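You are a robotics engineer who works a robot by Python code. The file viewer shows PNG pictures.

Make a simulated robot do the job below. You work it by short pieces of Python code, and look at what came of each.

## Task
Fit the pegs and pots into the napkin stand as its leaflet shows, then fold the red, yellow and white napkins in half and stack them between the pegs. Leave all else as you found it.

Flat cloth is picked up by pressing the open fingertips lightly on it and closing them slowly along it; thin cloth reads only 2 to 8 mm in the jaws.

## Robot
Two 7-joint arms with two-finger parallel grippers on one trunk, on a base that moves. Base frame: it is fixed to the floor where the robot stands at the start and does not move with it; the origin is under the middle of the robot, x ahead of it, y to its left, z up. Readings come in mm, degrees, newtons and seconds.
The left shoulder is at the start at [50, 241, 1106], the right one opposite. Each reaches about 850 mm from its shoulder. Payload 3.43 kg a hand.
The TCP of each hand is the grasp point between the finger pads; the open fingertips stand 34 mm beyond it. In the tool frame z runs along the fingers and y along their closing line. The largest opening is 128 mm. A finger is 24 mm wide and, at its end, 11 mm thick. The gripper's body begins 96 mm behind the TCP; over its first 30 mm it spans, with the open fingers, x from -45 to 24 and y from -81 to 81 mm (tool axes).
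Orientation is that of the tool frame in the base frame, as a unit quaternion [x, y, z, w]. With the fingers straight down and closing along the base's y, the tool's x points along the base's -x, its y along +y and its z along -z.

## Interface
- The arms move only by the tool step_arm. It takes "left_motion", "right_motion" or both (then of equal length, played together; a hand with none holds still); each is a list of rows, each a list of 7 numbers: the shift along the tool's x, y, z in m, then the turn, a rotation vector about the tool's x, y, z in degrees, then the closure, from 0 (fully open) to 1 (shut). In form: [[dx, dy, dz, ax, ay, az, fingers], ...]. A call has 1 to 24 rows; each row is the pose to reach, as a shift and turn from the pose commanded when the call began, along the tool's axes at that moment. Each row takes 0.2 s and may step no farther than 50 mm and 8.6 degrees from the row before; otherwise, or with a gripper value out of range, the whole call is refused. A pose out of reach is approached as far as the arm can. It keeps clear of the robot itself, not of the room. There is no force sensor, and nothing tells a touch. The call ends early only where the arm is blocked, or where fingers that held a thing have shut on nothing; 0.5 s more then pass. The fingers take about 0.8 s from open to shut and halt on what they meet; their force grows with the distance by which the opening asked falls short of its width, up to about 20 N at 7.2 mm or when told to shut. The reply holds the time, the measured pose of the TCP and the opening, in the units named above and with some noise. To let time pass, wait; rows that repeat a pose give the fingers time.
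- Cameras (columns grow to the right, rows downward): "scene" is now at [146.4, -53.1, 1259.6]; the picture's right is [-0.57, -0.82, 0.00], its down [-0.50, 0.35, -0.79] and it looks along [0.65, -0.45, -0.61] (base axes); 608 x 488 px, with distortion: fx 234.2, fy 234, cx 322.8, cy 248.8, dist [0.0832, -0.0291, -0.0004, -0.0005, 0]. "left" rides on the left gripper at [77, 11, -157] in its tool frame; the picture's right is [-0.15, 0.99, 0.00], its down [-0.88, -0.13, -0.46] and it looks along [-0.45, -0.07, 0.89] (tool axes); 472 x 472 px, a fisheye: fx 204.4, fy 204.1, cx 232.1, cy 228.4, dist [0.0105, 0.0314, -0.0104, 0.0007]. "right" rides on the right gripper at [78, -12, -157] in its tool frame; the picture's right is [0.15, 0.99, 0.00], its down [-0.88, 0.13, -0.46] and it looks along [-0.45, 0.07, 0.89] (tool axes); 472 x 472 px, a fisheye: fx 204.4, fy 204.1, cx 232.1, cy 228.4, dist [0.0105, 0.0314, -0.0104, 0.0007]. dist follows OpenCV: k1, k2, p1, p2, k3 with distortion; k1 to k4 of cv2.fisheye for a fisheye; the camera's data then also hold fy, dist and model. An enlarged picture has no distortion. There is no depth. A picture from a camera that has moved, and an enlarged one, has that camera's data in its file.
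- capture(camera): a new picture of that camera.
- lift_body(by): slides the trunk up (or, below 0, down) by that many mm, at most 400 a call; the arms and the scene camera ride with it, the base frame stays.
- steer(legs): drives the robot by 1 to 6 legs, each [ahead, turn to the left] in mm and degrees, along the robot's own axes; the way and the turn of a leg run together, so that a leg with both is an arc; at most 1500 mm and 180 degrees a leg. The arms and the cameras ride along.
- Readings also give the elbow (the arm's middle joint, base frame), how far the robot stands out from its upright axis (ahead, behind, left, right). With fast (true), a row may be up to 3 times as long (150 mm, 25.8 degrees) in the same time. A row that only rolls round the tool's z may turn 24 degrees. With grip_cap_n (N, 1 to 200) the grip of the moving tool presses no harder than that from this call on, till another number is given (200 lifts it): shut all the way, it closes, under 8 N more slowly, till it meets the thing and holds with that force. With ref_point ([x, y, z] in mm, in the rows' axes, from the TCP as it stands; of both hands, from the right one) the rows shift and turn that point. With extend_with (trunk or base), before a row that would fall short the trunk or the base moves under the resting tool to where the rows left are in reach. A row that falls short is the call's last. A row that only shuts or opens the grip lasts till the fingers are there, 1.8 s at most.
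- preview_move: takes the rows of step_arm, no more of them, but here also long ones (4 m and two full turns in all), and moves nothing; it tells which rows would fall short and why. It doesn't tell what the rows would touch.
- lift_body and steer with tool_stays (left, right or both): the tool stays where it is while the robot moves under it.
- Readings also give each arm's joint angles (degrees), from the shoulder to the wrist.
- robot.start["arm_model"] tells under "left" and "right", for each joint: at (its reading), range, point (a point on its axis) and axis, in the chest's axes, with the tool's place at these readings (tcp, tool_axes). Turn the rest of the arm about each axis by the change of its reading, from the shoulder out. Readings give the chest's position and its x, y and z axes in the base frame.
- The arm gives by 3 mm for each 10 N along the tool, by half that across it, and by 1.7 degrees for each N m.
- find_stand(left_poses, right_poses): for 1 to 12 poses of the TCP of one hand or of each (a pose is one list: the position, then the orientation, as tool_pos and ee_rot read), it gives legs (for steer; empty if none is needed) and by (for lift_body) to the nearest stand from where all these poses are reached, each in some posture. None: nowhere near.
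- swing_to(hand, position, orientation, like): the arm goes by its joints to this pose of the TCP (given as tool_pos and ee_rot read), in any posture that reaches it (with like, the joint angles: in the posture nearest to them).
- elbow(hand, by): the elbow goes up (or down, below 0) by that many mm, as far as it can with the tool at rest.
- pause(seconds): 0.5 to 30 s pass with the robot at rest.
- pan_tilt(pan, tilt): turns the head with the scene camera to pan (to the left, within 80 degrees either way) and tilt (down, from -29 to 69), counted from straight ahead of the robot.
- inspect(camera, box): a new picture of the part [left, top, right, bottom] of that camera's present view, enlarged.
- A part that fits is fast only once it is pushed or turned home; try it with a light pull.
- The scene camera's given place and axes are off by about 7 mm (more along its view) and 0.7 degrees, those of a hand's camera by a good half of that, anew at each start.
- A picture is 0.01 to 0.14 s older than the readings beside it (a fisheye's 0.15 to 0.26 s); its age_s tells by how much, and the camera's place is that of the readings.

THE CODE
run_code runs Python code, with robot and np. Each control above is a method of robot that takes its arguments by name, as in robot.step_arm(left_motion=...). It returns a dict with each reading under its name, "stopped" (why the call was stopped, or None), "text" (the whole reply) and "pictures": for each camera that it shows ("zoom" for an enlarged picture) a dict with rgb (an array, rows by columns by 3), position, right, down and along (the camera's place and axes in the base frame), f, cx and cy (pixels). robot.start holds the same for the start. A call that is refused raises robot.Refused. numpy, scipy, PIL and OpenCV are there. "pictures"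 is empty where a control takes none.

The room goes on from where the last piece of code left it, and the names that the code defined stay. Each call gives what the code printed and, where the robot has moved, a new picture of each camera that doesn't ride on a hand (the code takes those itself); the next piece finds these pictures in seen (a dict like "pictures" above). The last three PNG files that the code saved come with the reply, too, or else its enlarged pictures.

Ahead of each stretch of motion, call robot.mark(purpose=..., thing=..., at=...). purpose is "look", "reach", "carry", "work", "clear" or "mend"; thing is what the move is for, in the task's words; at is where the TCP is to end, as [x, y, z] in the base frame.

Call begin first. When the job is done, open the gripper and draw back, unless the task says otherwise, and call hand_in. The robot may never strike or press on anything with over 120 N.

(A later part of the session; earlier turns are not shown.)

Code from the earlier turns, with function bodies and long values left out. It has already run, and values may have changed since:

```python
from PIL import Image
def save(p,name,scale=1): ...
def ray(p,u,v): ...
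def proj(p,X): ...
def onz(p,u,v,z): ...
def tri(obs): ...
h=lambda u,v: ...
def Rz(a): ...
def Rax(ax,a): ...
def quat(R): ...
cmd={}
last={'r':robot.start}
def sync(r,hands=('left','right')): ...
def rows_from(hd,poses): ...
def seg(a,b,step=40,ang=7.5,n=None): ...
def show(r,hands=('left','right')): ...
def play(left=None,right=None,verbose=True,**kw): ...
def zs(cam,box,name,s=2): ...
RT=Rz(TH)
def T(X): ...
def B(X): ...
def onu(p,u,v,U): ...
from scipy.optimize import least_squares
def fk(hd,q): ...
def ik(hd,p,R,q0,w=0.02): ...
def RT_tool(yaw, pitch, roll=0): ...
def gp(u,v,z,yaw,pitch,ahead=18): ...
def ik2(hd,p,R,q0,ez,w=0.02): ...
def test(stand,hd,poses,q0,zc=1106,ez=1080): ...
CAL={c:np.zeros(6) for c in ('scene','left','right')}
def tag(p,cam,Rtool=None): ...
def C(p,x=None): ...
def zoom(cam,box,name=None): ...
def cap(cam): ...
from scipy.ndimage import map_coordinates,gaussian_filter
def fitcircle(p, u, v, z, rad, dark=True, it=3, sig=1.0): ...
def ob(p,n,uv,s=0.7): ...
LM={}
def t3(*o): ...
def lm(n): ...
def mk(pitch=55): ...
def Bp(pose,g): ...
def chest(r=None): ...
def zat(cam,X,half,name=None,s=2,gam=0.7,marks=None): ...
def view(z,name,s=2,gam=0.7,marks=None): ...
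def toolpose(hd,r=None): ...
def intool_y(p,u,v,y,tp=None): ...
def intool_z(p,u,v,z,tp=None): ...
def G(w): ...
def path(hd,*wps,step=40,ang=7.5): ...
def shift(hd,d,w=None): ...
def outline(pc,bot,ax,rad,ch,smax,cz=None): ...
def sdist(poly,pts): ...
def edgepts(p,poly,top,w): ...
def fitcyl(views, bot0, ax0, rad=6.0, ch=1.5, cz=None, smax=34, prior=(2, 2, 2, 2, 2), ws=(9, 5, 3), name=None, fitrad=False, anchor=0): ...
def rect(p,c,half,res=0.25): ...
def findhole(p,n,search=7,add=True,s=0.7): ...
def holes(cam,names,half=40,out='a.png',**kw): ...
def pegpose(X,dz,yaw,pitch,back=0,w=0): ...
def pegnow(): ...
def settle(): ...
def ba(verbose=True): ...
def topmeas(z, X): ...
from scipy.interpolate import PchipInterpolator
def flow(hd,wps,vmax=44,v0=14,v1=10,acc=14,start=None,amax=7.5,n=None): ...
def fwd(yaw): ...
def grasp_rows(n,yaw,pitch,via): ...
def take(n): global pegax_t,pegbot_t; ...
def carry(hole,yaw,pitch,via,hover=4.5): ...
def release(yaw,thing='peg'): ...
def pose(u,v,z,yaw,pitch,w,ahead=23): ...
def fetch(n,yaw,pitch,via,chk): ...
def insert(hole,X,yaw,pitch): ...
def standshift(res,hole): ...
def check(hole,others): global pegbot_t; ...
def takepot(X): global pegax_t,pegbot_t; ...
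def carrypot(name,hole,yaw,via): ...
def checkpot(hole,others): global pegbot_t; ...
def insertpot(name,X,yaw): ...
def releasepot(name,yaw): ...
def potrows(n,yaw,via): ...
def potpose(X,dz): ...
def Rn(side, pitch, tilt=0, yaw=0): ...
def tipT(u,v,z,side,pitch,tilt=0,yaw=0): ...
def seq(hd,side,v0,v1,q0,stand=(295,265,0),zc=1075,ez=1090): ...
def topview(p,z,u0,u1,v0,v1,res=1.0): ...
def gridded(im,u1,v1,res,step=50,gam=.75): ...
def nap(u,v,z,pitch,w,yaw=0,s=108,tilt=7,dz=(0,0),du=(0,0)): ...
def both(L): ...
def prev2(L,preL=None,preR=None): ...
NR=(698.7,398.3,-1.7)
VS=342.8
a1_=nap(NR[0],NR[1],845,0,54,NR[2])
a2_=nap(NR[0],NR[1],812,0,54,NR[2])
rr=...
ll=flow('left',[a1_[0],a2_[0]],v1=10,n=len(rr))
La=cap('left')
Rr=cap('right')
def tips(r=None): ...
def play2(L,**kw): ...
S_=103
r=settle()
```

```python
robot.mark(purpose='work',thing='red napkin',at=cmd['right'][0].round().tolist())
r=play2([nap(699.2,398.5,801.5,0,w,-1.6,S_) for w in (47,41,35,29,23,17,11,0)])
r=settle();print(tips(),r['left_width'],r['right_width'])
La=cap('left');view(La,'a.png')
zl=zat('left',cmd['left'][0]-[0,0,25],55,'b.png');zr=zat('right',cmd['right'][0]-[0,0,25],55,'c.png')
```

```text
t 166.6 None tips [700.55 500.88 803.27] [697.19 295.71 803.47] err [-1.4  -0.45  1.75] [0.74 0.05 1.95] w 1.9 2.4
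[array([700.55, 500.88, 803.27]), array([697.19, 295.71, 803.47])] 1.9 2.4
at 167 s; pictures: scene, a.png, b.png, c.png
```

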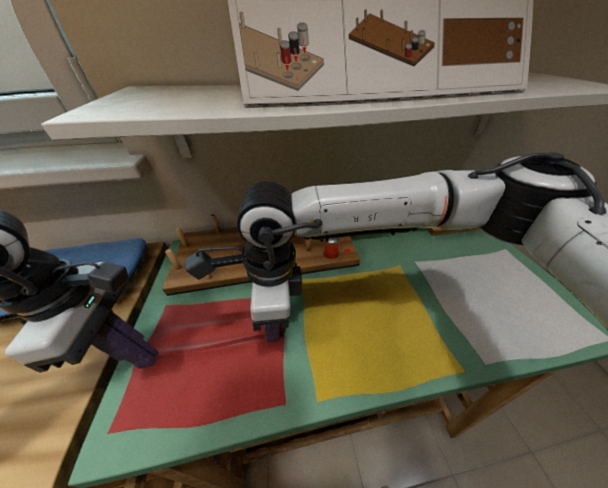

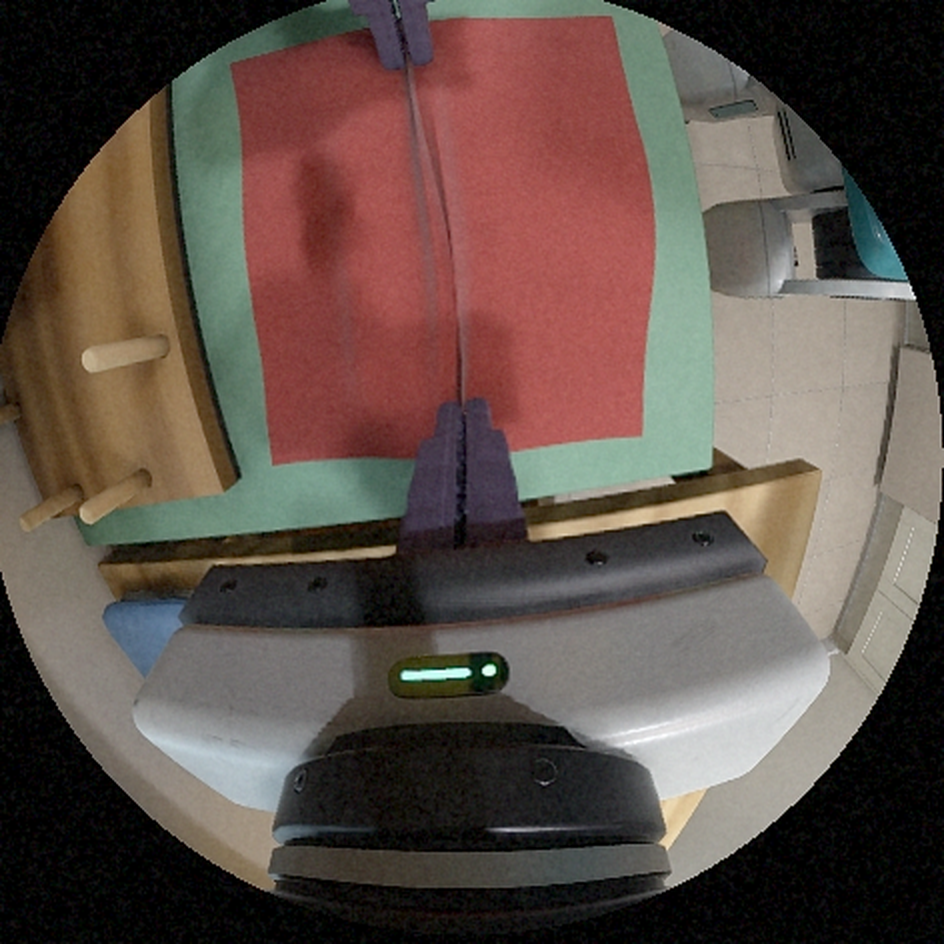

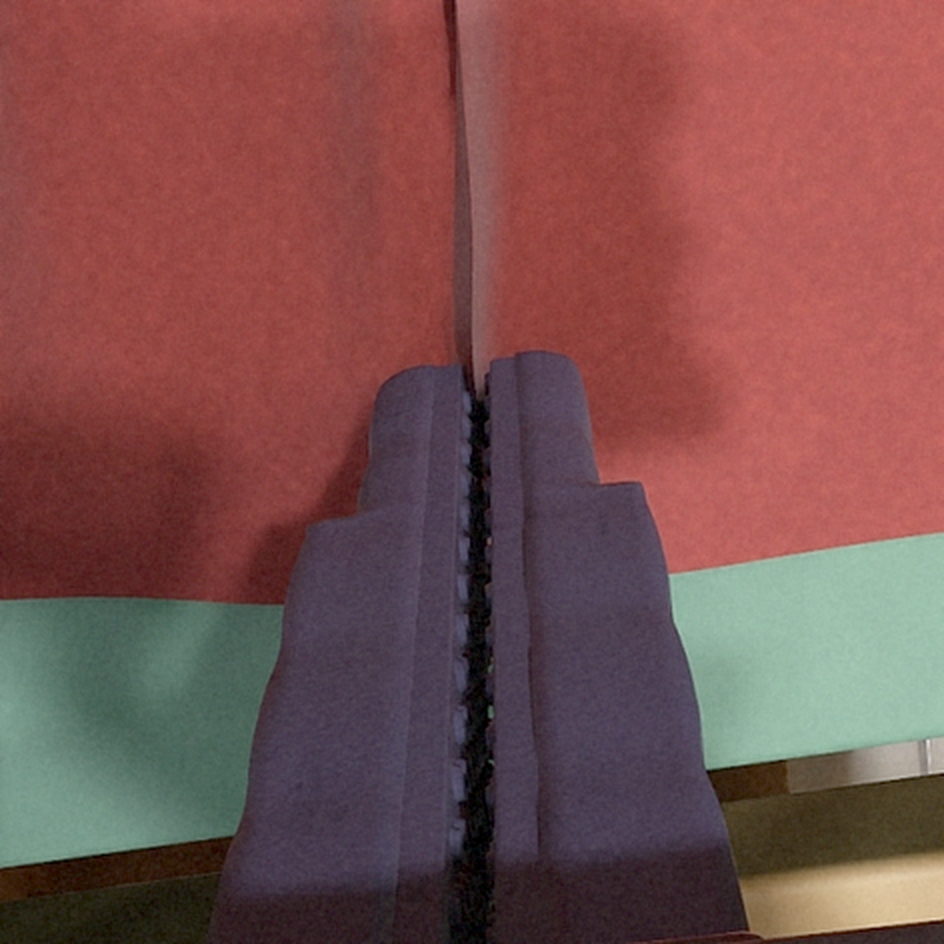

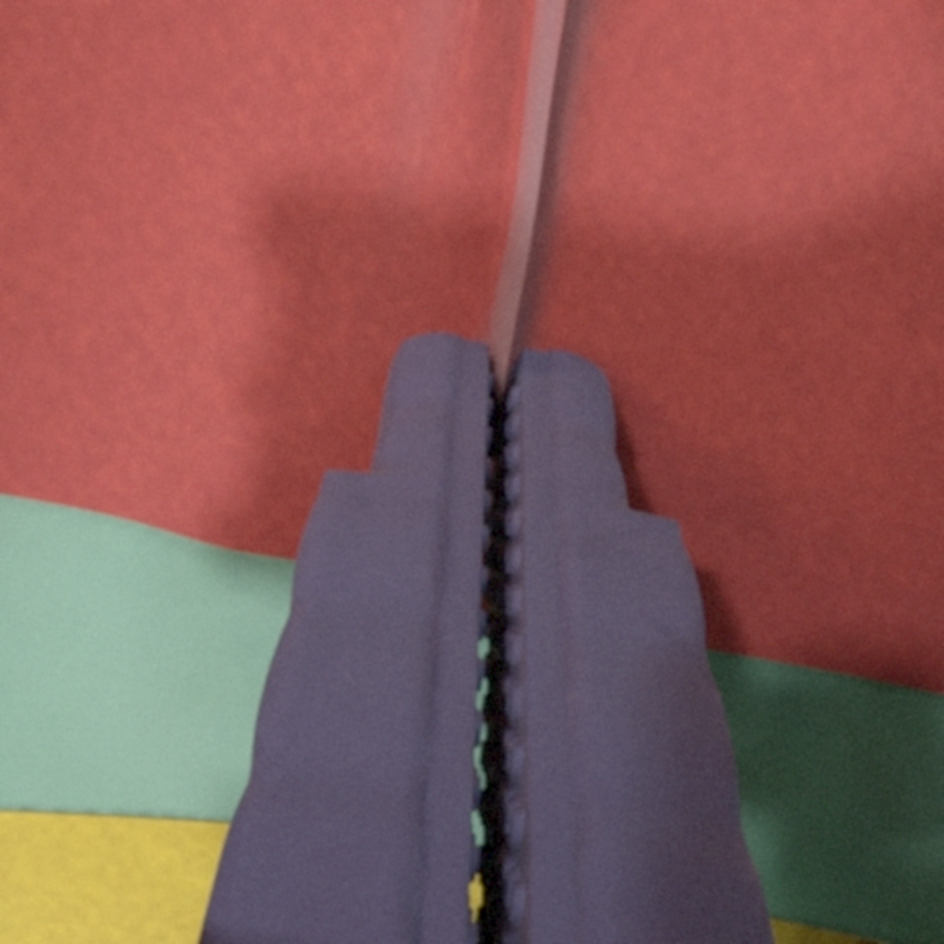

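```python
Rr=cap('right');Zr=zoom('scene',[95,275,305,465])
im1=gridded(topview(Rr,802.5,540,860,230,550,0.5),860,550,.5);im2=gridded(topview(Zr,802.5,540,860,230,550,0.5),860,550,.5)
Image.fromarray(np.hstack([im1,im2])).save('a.png')
zs_=zat('scene',B([700,400,805]),85,'b.png')
```

```text
at 167 s; pictures: a.png, b.png
```

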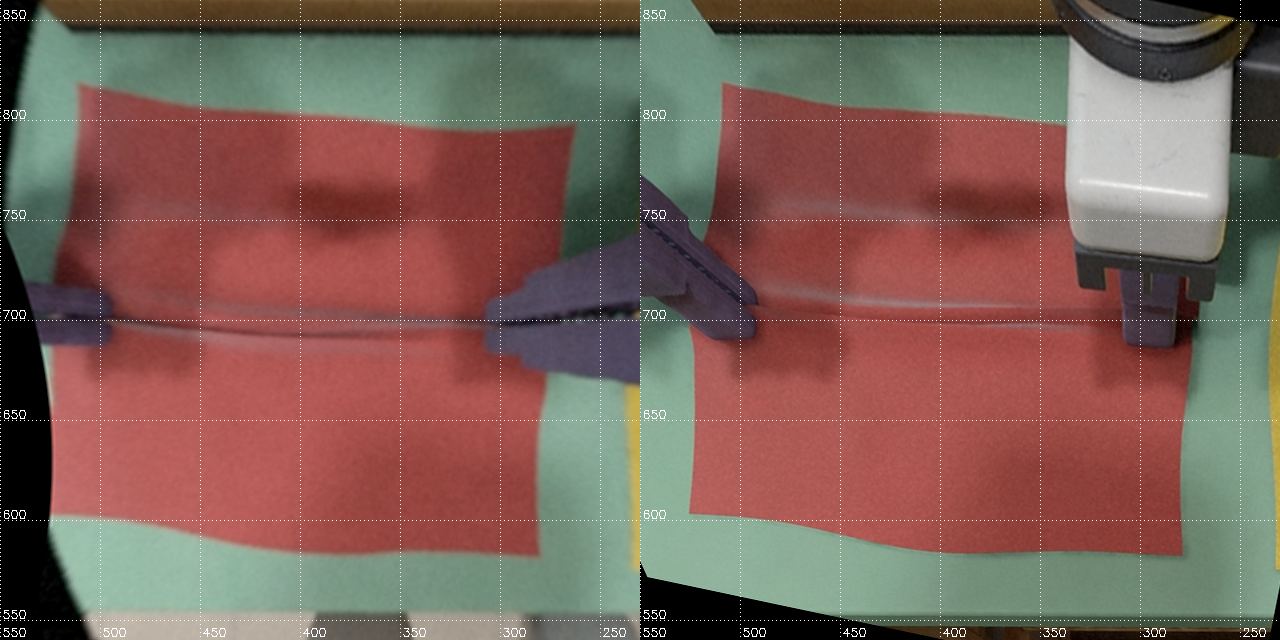

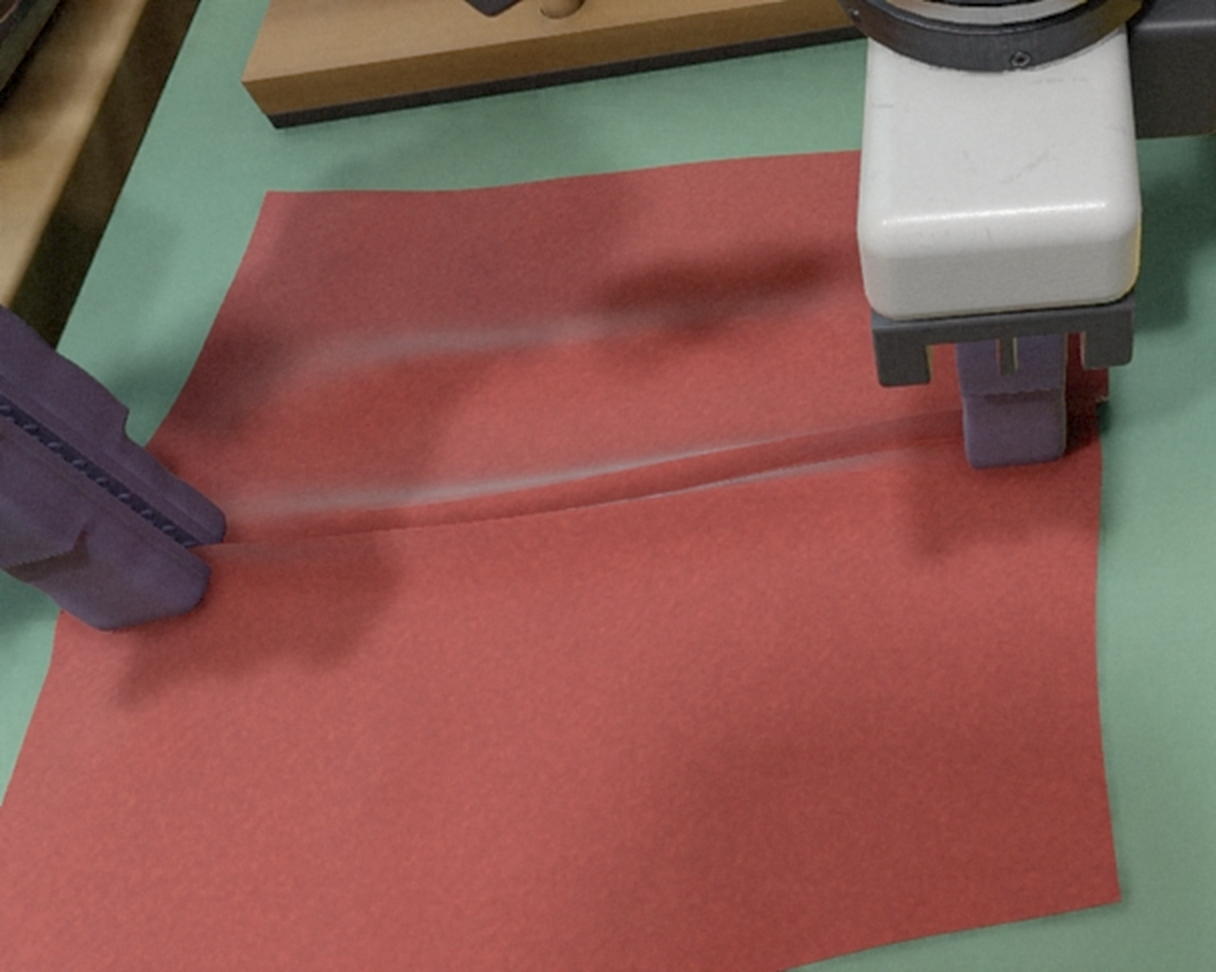

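```python
from scipy.ndimage import gaussian_filter1d
def edge_u(p,v0,v1,uc,w=14,z=802.5):
    pc=C(p);vs=np.arange(v0,v1,0.5);us=np.arange(uc-w,uc+w,0.05);U,V=np.meshgrid(us,vs,indexing='ij')
    uv=proj(pc,np.stack([U,V,0*U+z],-1).reshape(-1,3)@RT.T);f=p['rgb'].astype(float);g=(f[...,0]-f[...,1])/(f.sum(2)+10)
    I=map_coordinates(g,[uv[:,1],uv[:,0]],order=1).reshape(U.shape)
    d=abs(np.gradient(gaussian_filter(I,(8,1)),axis=0));return vs,us[d.argmax(0)]
import matplotlib;matplotlib.use('Agg')
```

```text
Traceback (most recent call last):
  File "code81", line 8, in <module>
    import matplotlib;matplotlib.use('Agg')
    ^^^^^^^^^^^^^^^^^
ModuleNotFoundError: No module named 'matplotlib'
at 167 s; pictures: none, as the robot has not moved
```

```python
e1=zat('left',B([590,460,802]),62,'a.png',gam=.9)
e2=zat('left',B([699,400,808]),62,'b.png',gam=1.0)
e3=zat('scene',B([698,300,808]),22,'c.png',gam=.8)
```

```text
at 167 s; pictures: a.png, b.png, c.png
```

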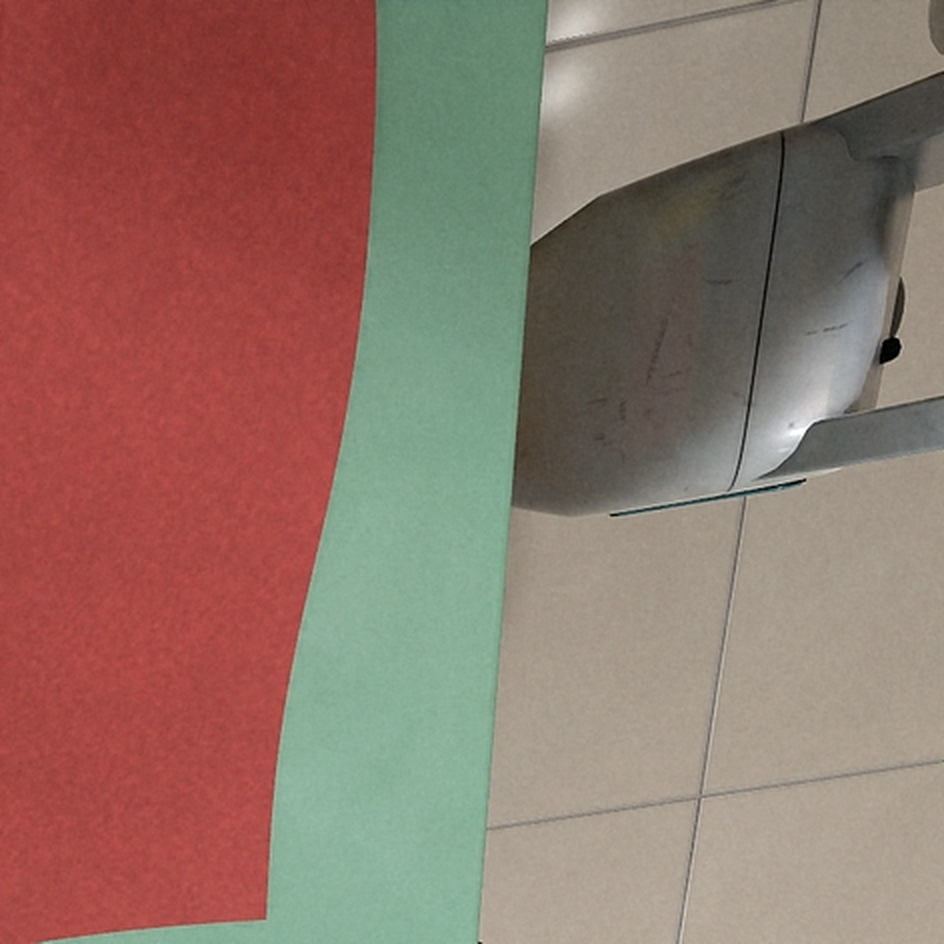

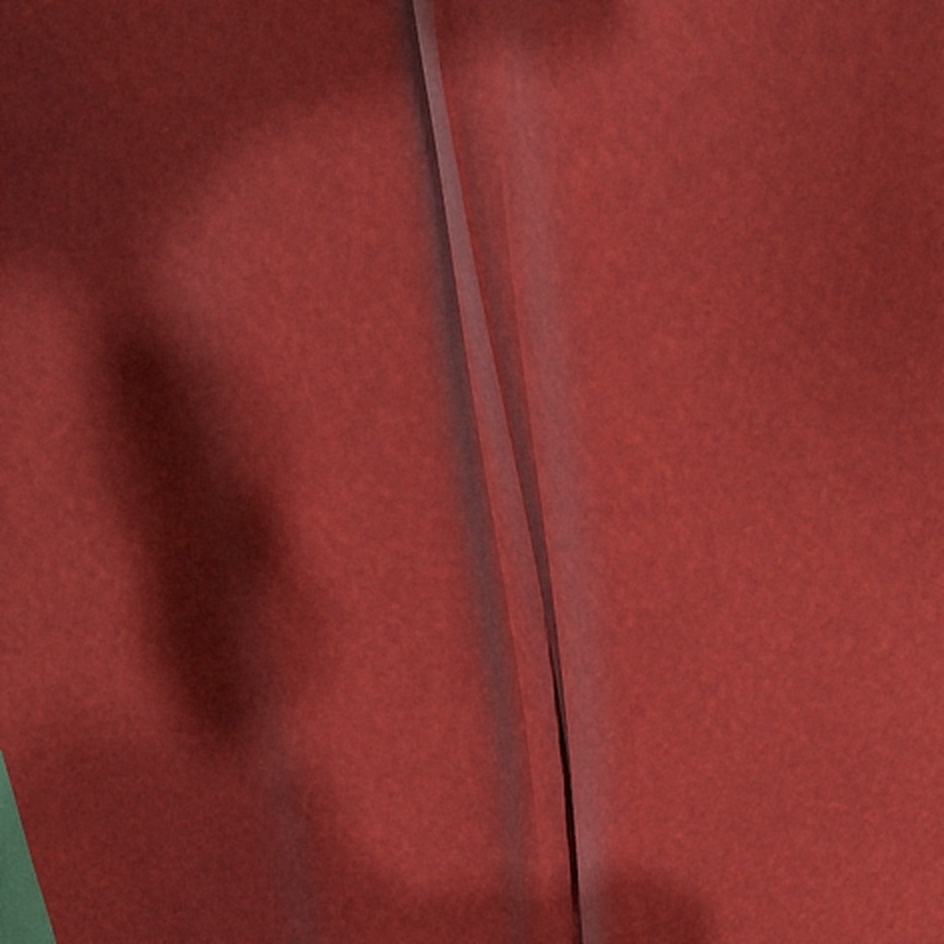

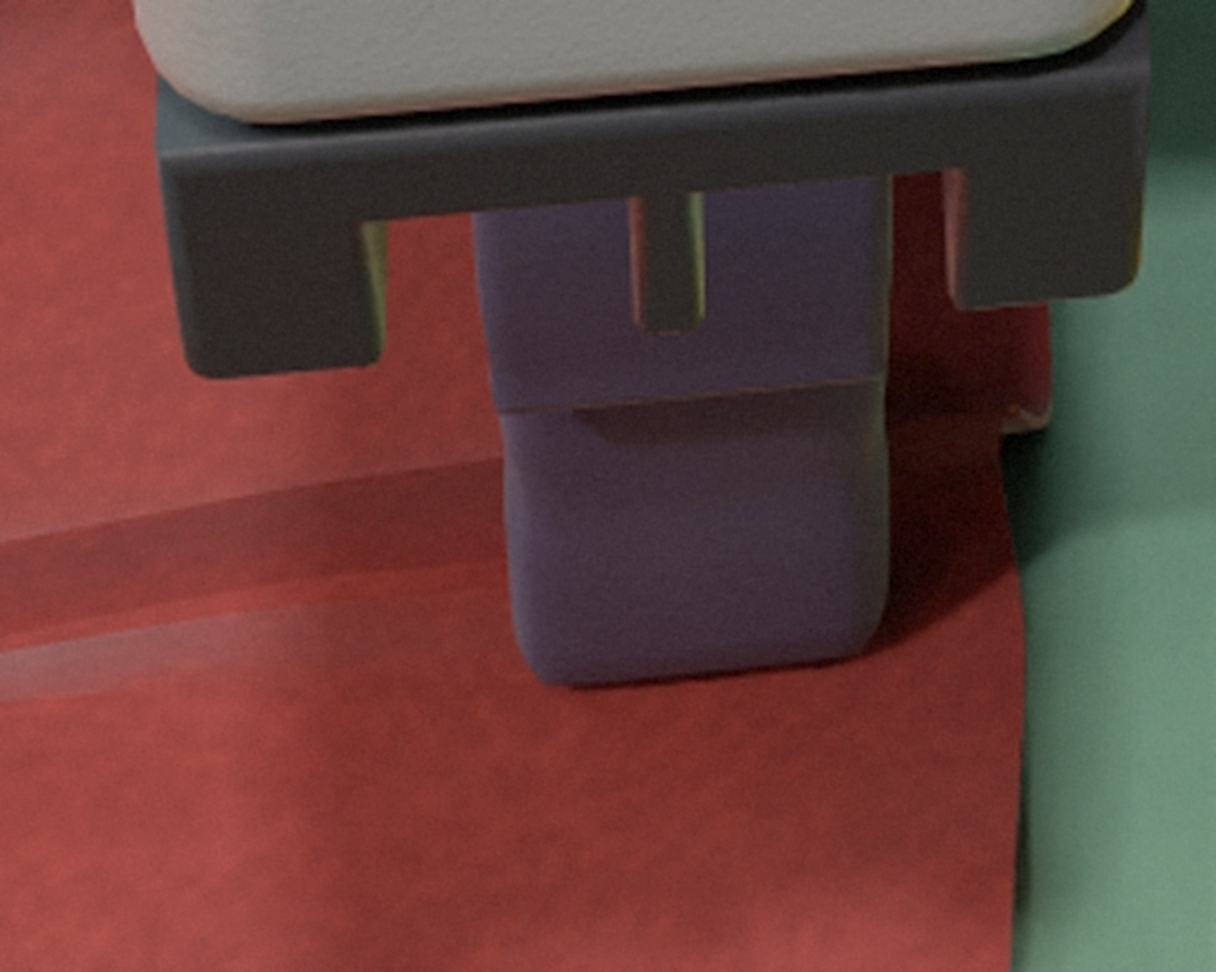

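```python
def nflow(keys,vmax=30,v0=8,v1=8,acc=8,amax=6.5):
    # keys: tuples (u,v,z,pitch,w,yaw,s,tilt); the first is the present one
    K=np.array(keys,float)
    ds=np.maximum(np.maximum(np.linalg.norm(np.diff(K[:,:3],axis=0),axis=1),np.hypot(np.diff(K[:,3]),np.diff(K[:,5]))*vmax/amax),.5);s=np.r_[0,np.cumsum(ds)]
    f=PchipInterpolator(s,K);ss=np.linspace(0,s[-1],400)
    v=np.minimum(vmax,np.minimum(np.sqrt(v0**2+2*acc*ss),np.sqrt(v1**2+2*acc*(s[-1]-ss))))
    t=np.r_[0,np.cumsum(np.diff(ss)/(.5*(v[1:]+v[:-1])))];n=max(1,int(np.ceil(t[-1])))
    si=np.interp(np.arange(1,n+1)/n*t[-1],t,ss)
    out=[]
    for x in si:
        k=f(x)
        if abs(k[4])<1e-6:k[4]=0
        out.append(nap(*k))
    return out
cur=(699.2,398.5,801.5,0,0,-1.6,103,7)
keys=[cur,(699,398,860,0,0,-1.4,103,7),(705,392,925,8,0,-1,103,7),(765,365,980,42,0,-.6,103,7),(825,VS,1003,70,0,-.3,103,7)]
L=nflow(keys);print(len(L))
robot.mark(purpose='work',thing='red napkin',at=L[-1][1][0].round().tolist())
r=play2(L);cur=keys[-1];settle();show(last['r'])
La=cap('left');view(La,'a.png');Rr=cap('right');view(Rr,'b.png')
```

```text
16
t 170.8 None tips [ 825.75  445.79 1002.61] [ 823.97  240.3  1002.93] err [ 0.25  0.14 -0.34] [-0.47  0.49 -0.04] w 1.9 2.4
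t 171.4 stopped: None
  left [900.3, 151.6, 1013.7] err [ 0.38  0.15 -0.84] rerr [ 0.06  0.23 -0.25] w 1.9 J [91.5, 62.7, -86.3, 142.9, -153.9, 74.3, -6.0] elb [738.0, 554.0, 1080.0]
  right [825.6, -49.1, 1014.1] err [ 0.02  0.43 -0.44] rerr [-0.27  0.23  0.01] w 2.4 J [110.7, 22.6, -103.6, 130.2, -147.4, 90.6, 19.7] elb [559.0, -285.0, 1174.0]
at 171 s; pictures: scene, a.png, b.png
```

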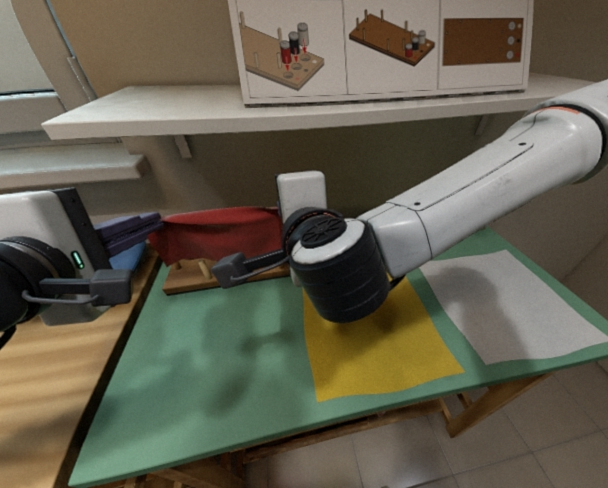

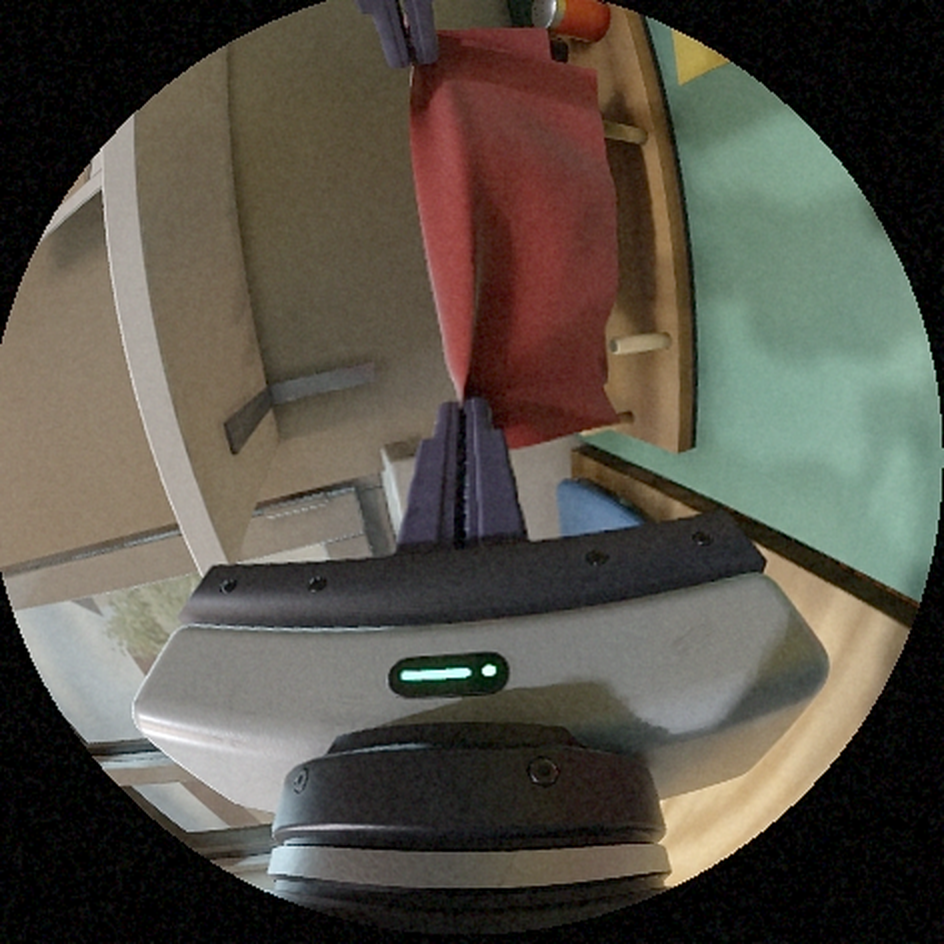

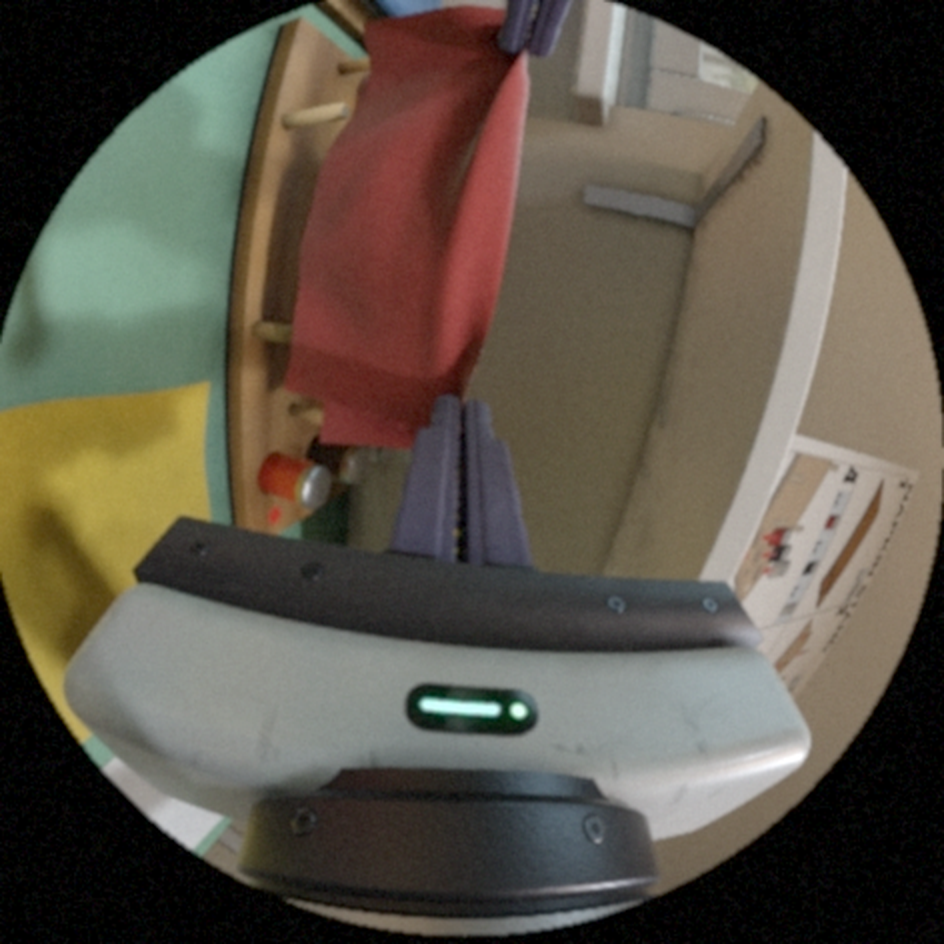

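```python
g1=zat('left',B([828,343,945]),130,'a.png');g2=zat('right',B([828,343,945]),130,'b.png');g3=zat('scene',B([828,343,945]),85,'c.png')
```

```text
at 171 s; pictures: a.png, b.png, c.png
```

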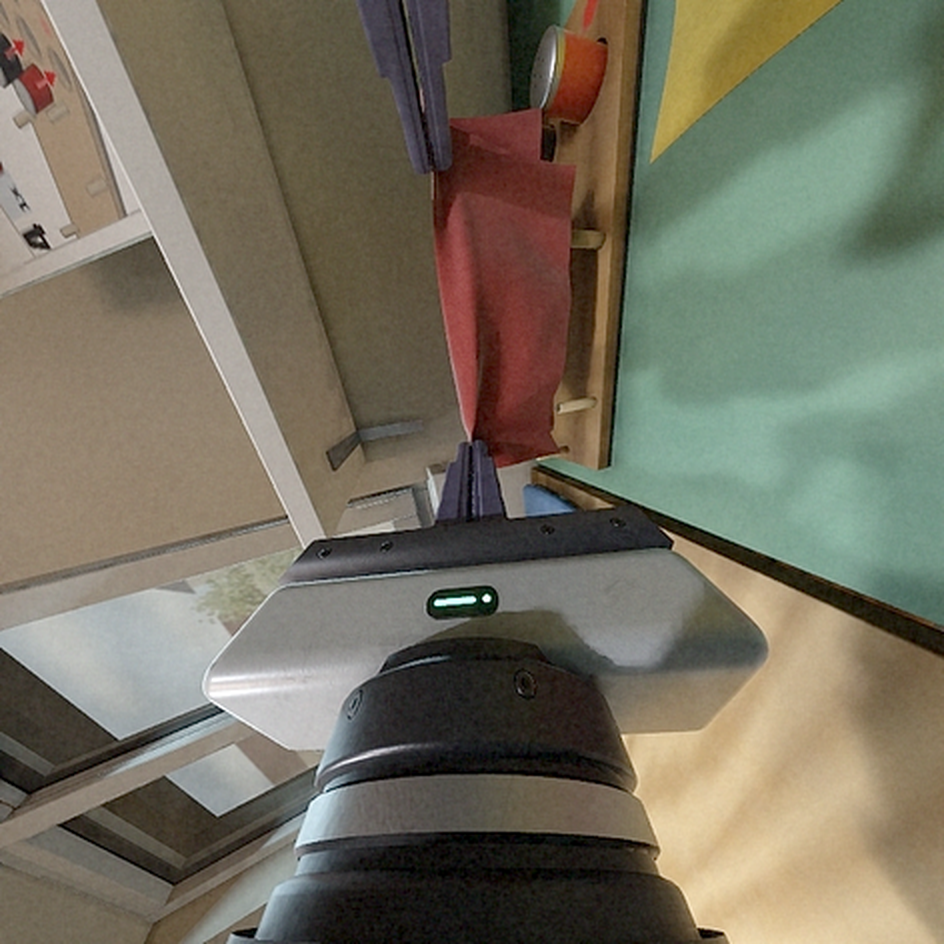

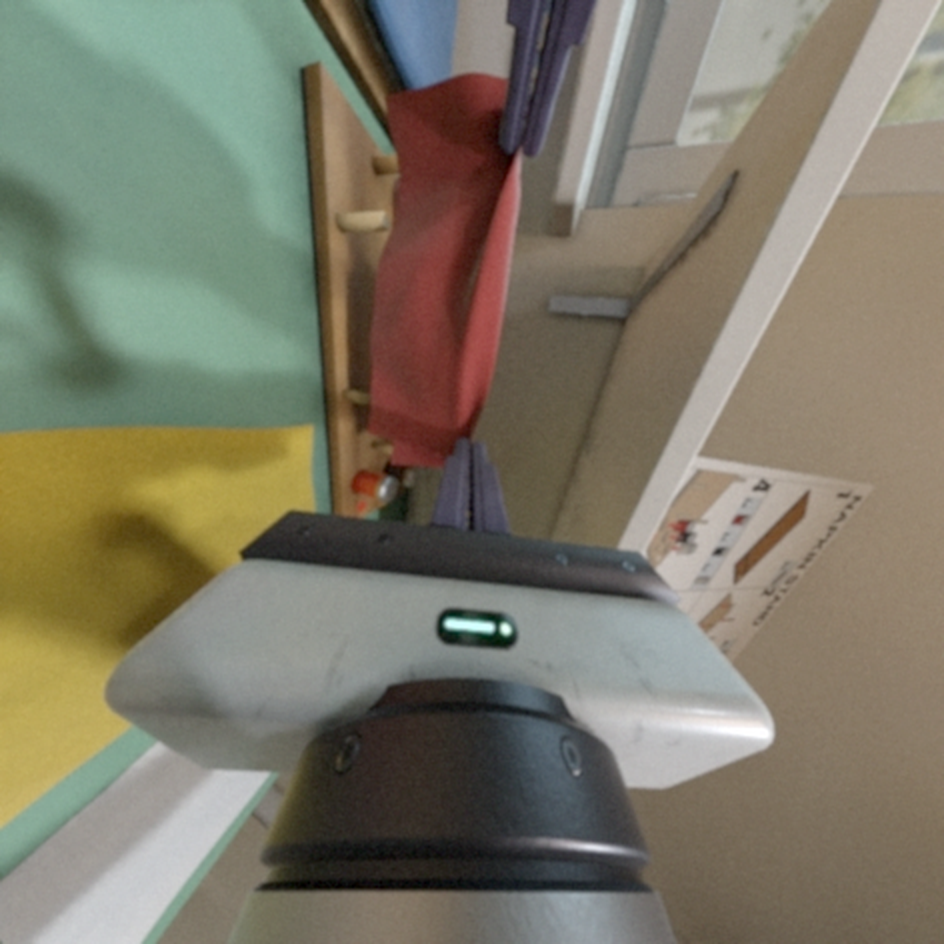

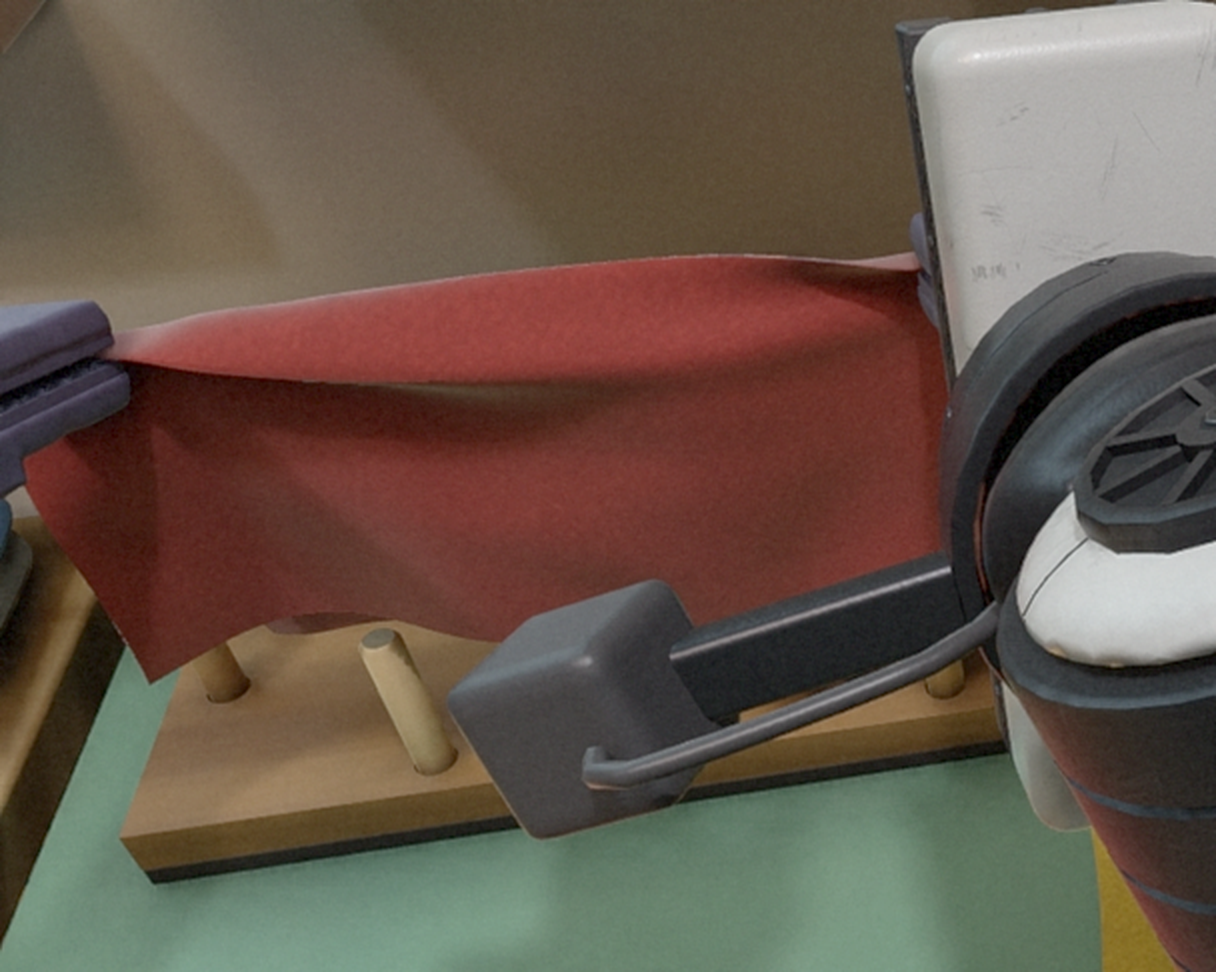

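```python
print('near R',t3((g1,575,166),(g2,370,430)))
print('far R',t3((g1,541,109),(g2,393,463)))
print('near L',t3((g1,559,452),(g2,388,95),(g3,150,684)))
print('F1 top',t3((g1,558,408),(g2,384,221),(g3,379,640)))
```

```text
near R (array([838.03, 233.09, 875.33]), [0.0, 0.0])
far R (array([848.87, 196.01, 899.4 ]), [0.5, 0.5])
near L (array([815.32, 463.99, 910.64]), [1.2, 0.3, 1.5])
F1 top (array([858.29, 425.59, 875.71]), [1.7, 2.0, 1.1])
at 171 s; pictures: none, as the robot has not moved
```

```python
mk_=[LM[n] for n in('sFL','tFL','F1','F2','L1','tyBL','sFR','tFR')]+[LM[n]+[0,0,53.6] for n in('F1','F2')]
k1=zat('left',B([850,460,830]),45,'a.png',marks=mk_);k2=zat('left',B([845,235,830]),45,'b.png',marks=mk_)
P_,R_=toolpose('left');k3=zat('left',P_+34*R_[:,2],40,'c.png',marks=[P_+R_@np.array(q) for q in [(11.4,0,34),(11.4,12,34),(11.4,-12,34)]])
```

```text
at 171 s; pictures: a.png, b.png, c.png
```

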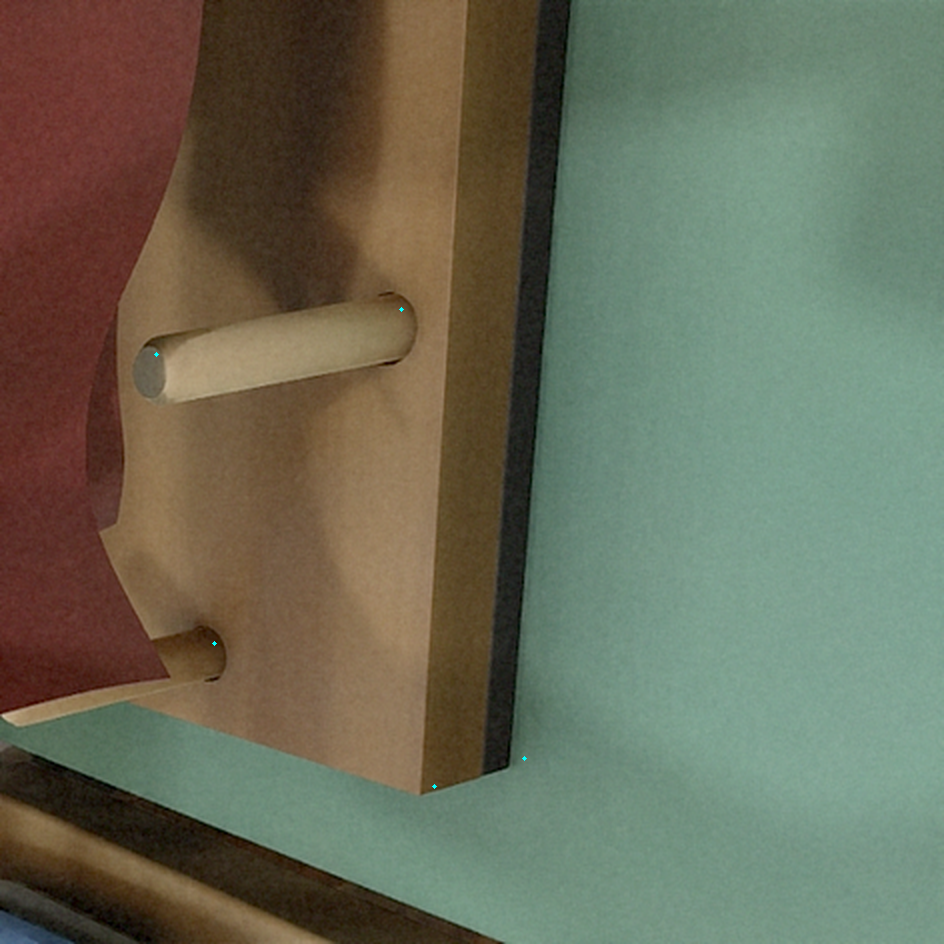

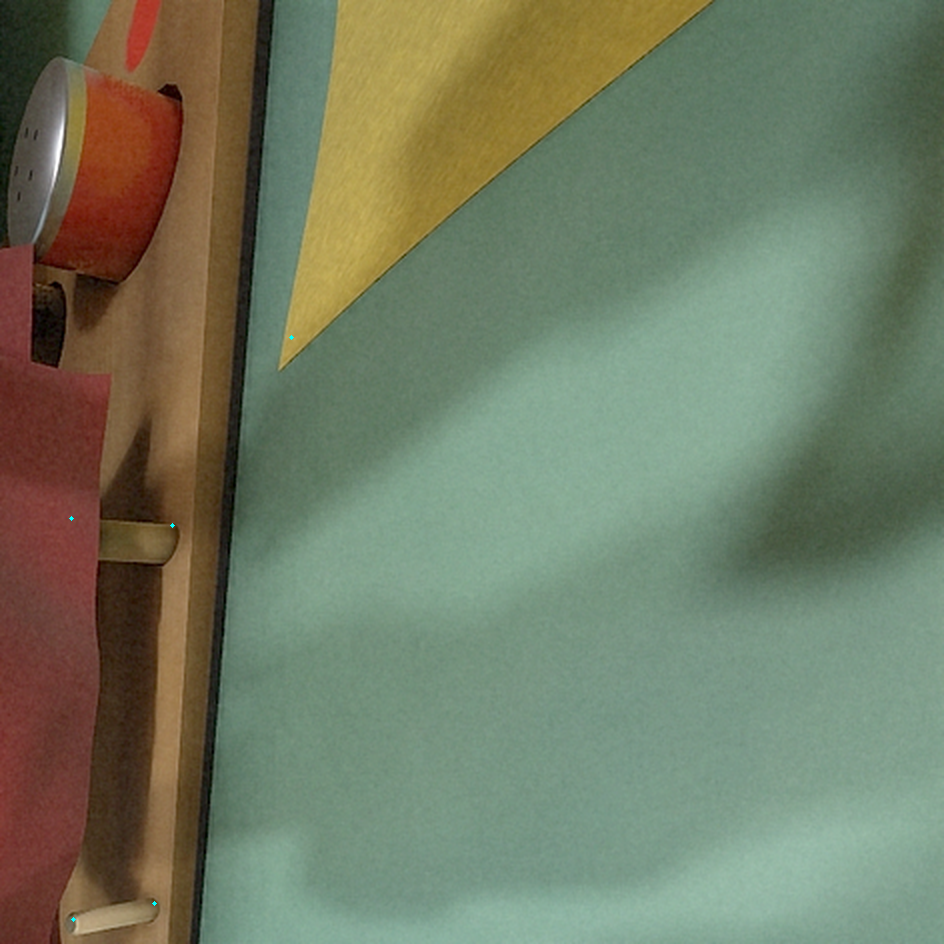

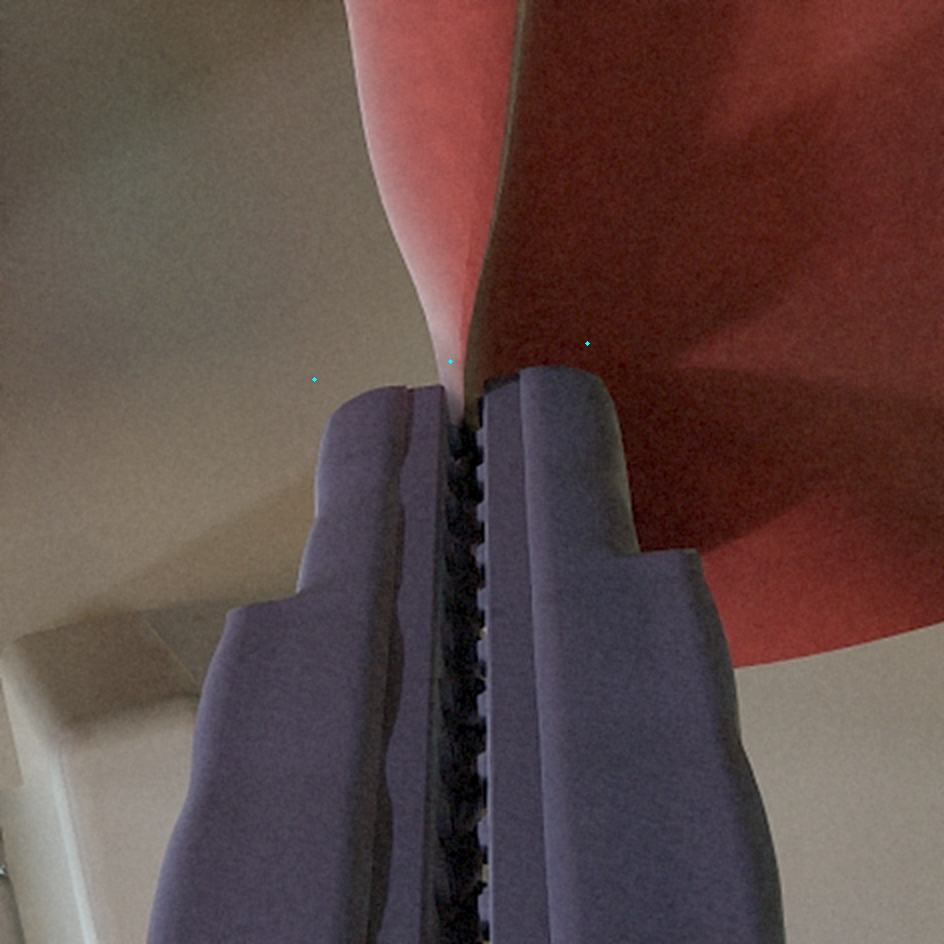

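```python
sh=B([-.3,-.3,-.3])
P_,R_=toolpose('left')
LO=[(k1,LM['F1']+sh,(393,328)),(k1,LM['F1']+sh+[0,0,53.7],(149,372)),(k1,LM['L1']+sh,(205,653)),(k1,LM['sFL']+sh,(421,795)),(k2,LM['F2']+sh,(166,545)),(k2,LM['hr']+sh+[0,0,54],(25,161)),(k2,B([826.5,224,802.5]),(278,371)),(k3,P_+R_@np.array([11.4,0,34]),(464,383))]
s=least_squares(lambda x:np.r_[np.concatenate([(proj(C(p,x),X_)[0]-h(*q))/2 for p,X_,q in LO]),x/([2.5]*3+[.3]*3)],CAL['left'],loss='soft_l1');print(s.x,s.fun);CAL['left']=s.x
print('near R',t3((g1,575,166),(g2,370,430)))
print('far R',t3((g1,541,109),(g2,393,463)))
print('near L',t3((g1,559,452),(g2,388,95),(g3,150,684)))
print('far L?',t3((k1,118,523),(g3,290,634)))
```

```text
[ 1.27 -0.93 -7.75  0.03  0.24 -0.44] [-1.11 -0.04  0.07  0.08  0.57  0.29  0.39 -0.25 -0.05 -0.01  0.06 -0.5  -0.36 -0.19 -0.02  0.14  0.51 -0.37 -3.1   0.1   0.8  -1.46]
near R (array([821.93, 237.75, 888.56]), [1.0, 1.0])
far R (array([829.47, 204.74, 913.05]), [1.2, 1.2])
near L (array([812.09, 461.49, 912.81]), [0.2, 0.6, 0.7])
far L? (array([867.95, 451.46, 875.2 ]), [0.3, 0.3])
at 171 s; pictures: none, as the robot has not moved
```

```python
import time;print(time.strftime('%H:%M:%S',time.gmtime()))
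keys=[cur,(880,VS,1000,74,0,-.3,103,7),(945,VS,977,72,0,-.3,103,7),(1013,VS,948,66,0,-.3,103,7)]
L=nflow(keys,vmax=26);print(len(L))
robot.mark(purpose='carry',thing='red napkin',at=nap(888,VS,839,48,0,-.3,103,7)[1][0].round().tolist())
r=play2(L);cur=keys[-1];settle();show(last['r'])
La=cap('left');view(La,'a.png');Rr=cap('right');view(Rr,'b.png');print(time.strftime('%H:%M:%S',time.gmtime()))
```

```text
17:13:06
10
t 173.9 None tips [1013.66  446.12  947.14] [1012.91  239.83  947.5 ] err [ 0.09  0.3  -0.93] [ 0.43  0.08 -0.53] w 1.9 2.4
t 174.5 stopped: None
  left [1077.4, 87.2, 960.8] err [-0.01  0.36 -0.93] rerr [-0.03 -0.18  0.1 ] w 1.9 J [87.7, 45.0, -90.4, 99.5, -152.0, 50.0, -15.8] elb [786.0, 472.0, 1065.0]
  right [1003.4, -114.0, 961.4] err [ 0.33  0.13 -0.33] rerr [ 0.09 -0.18 -0.29] w 2.4 J [102.0, 18.1, -109.4, 89.7, -149.4, 57.7, 6.9] elb [584.0, -270.0, 1131.0]
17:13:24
at 174 s; pictures: scene, a.png, b.png
```

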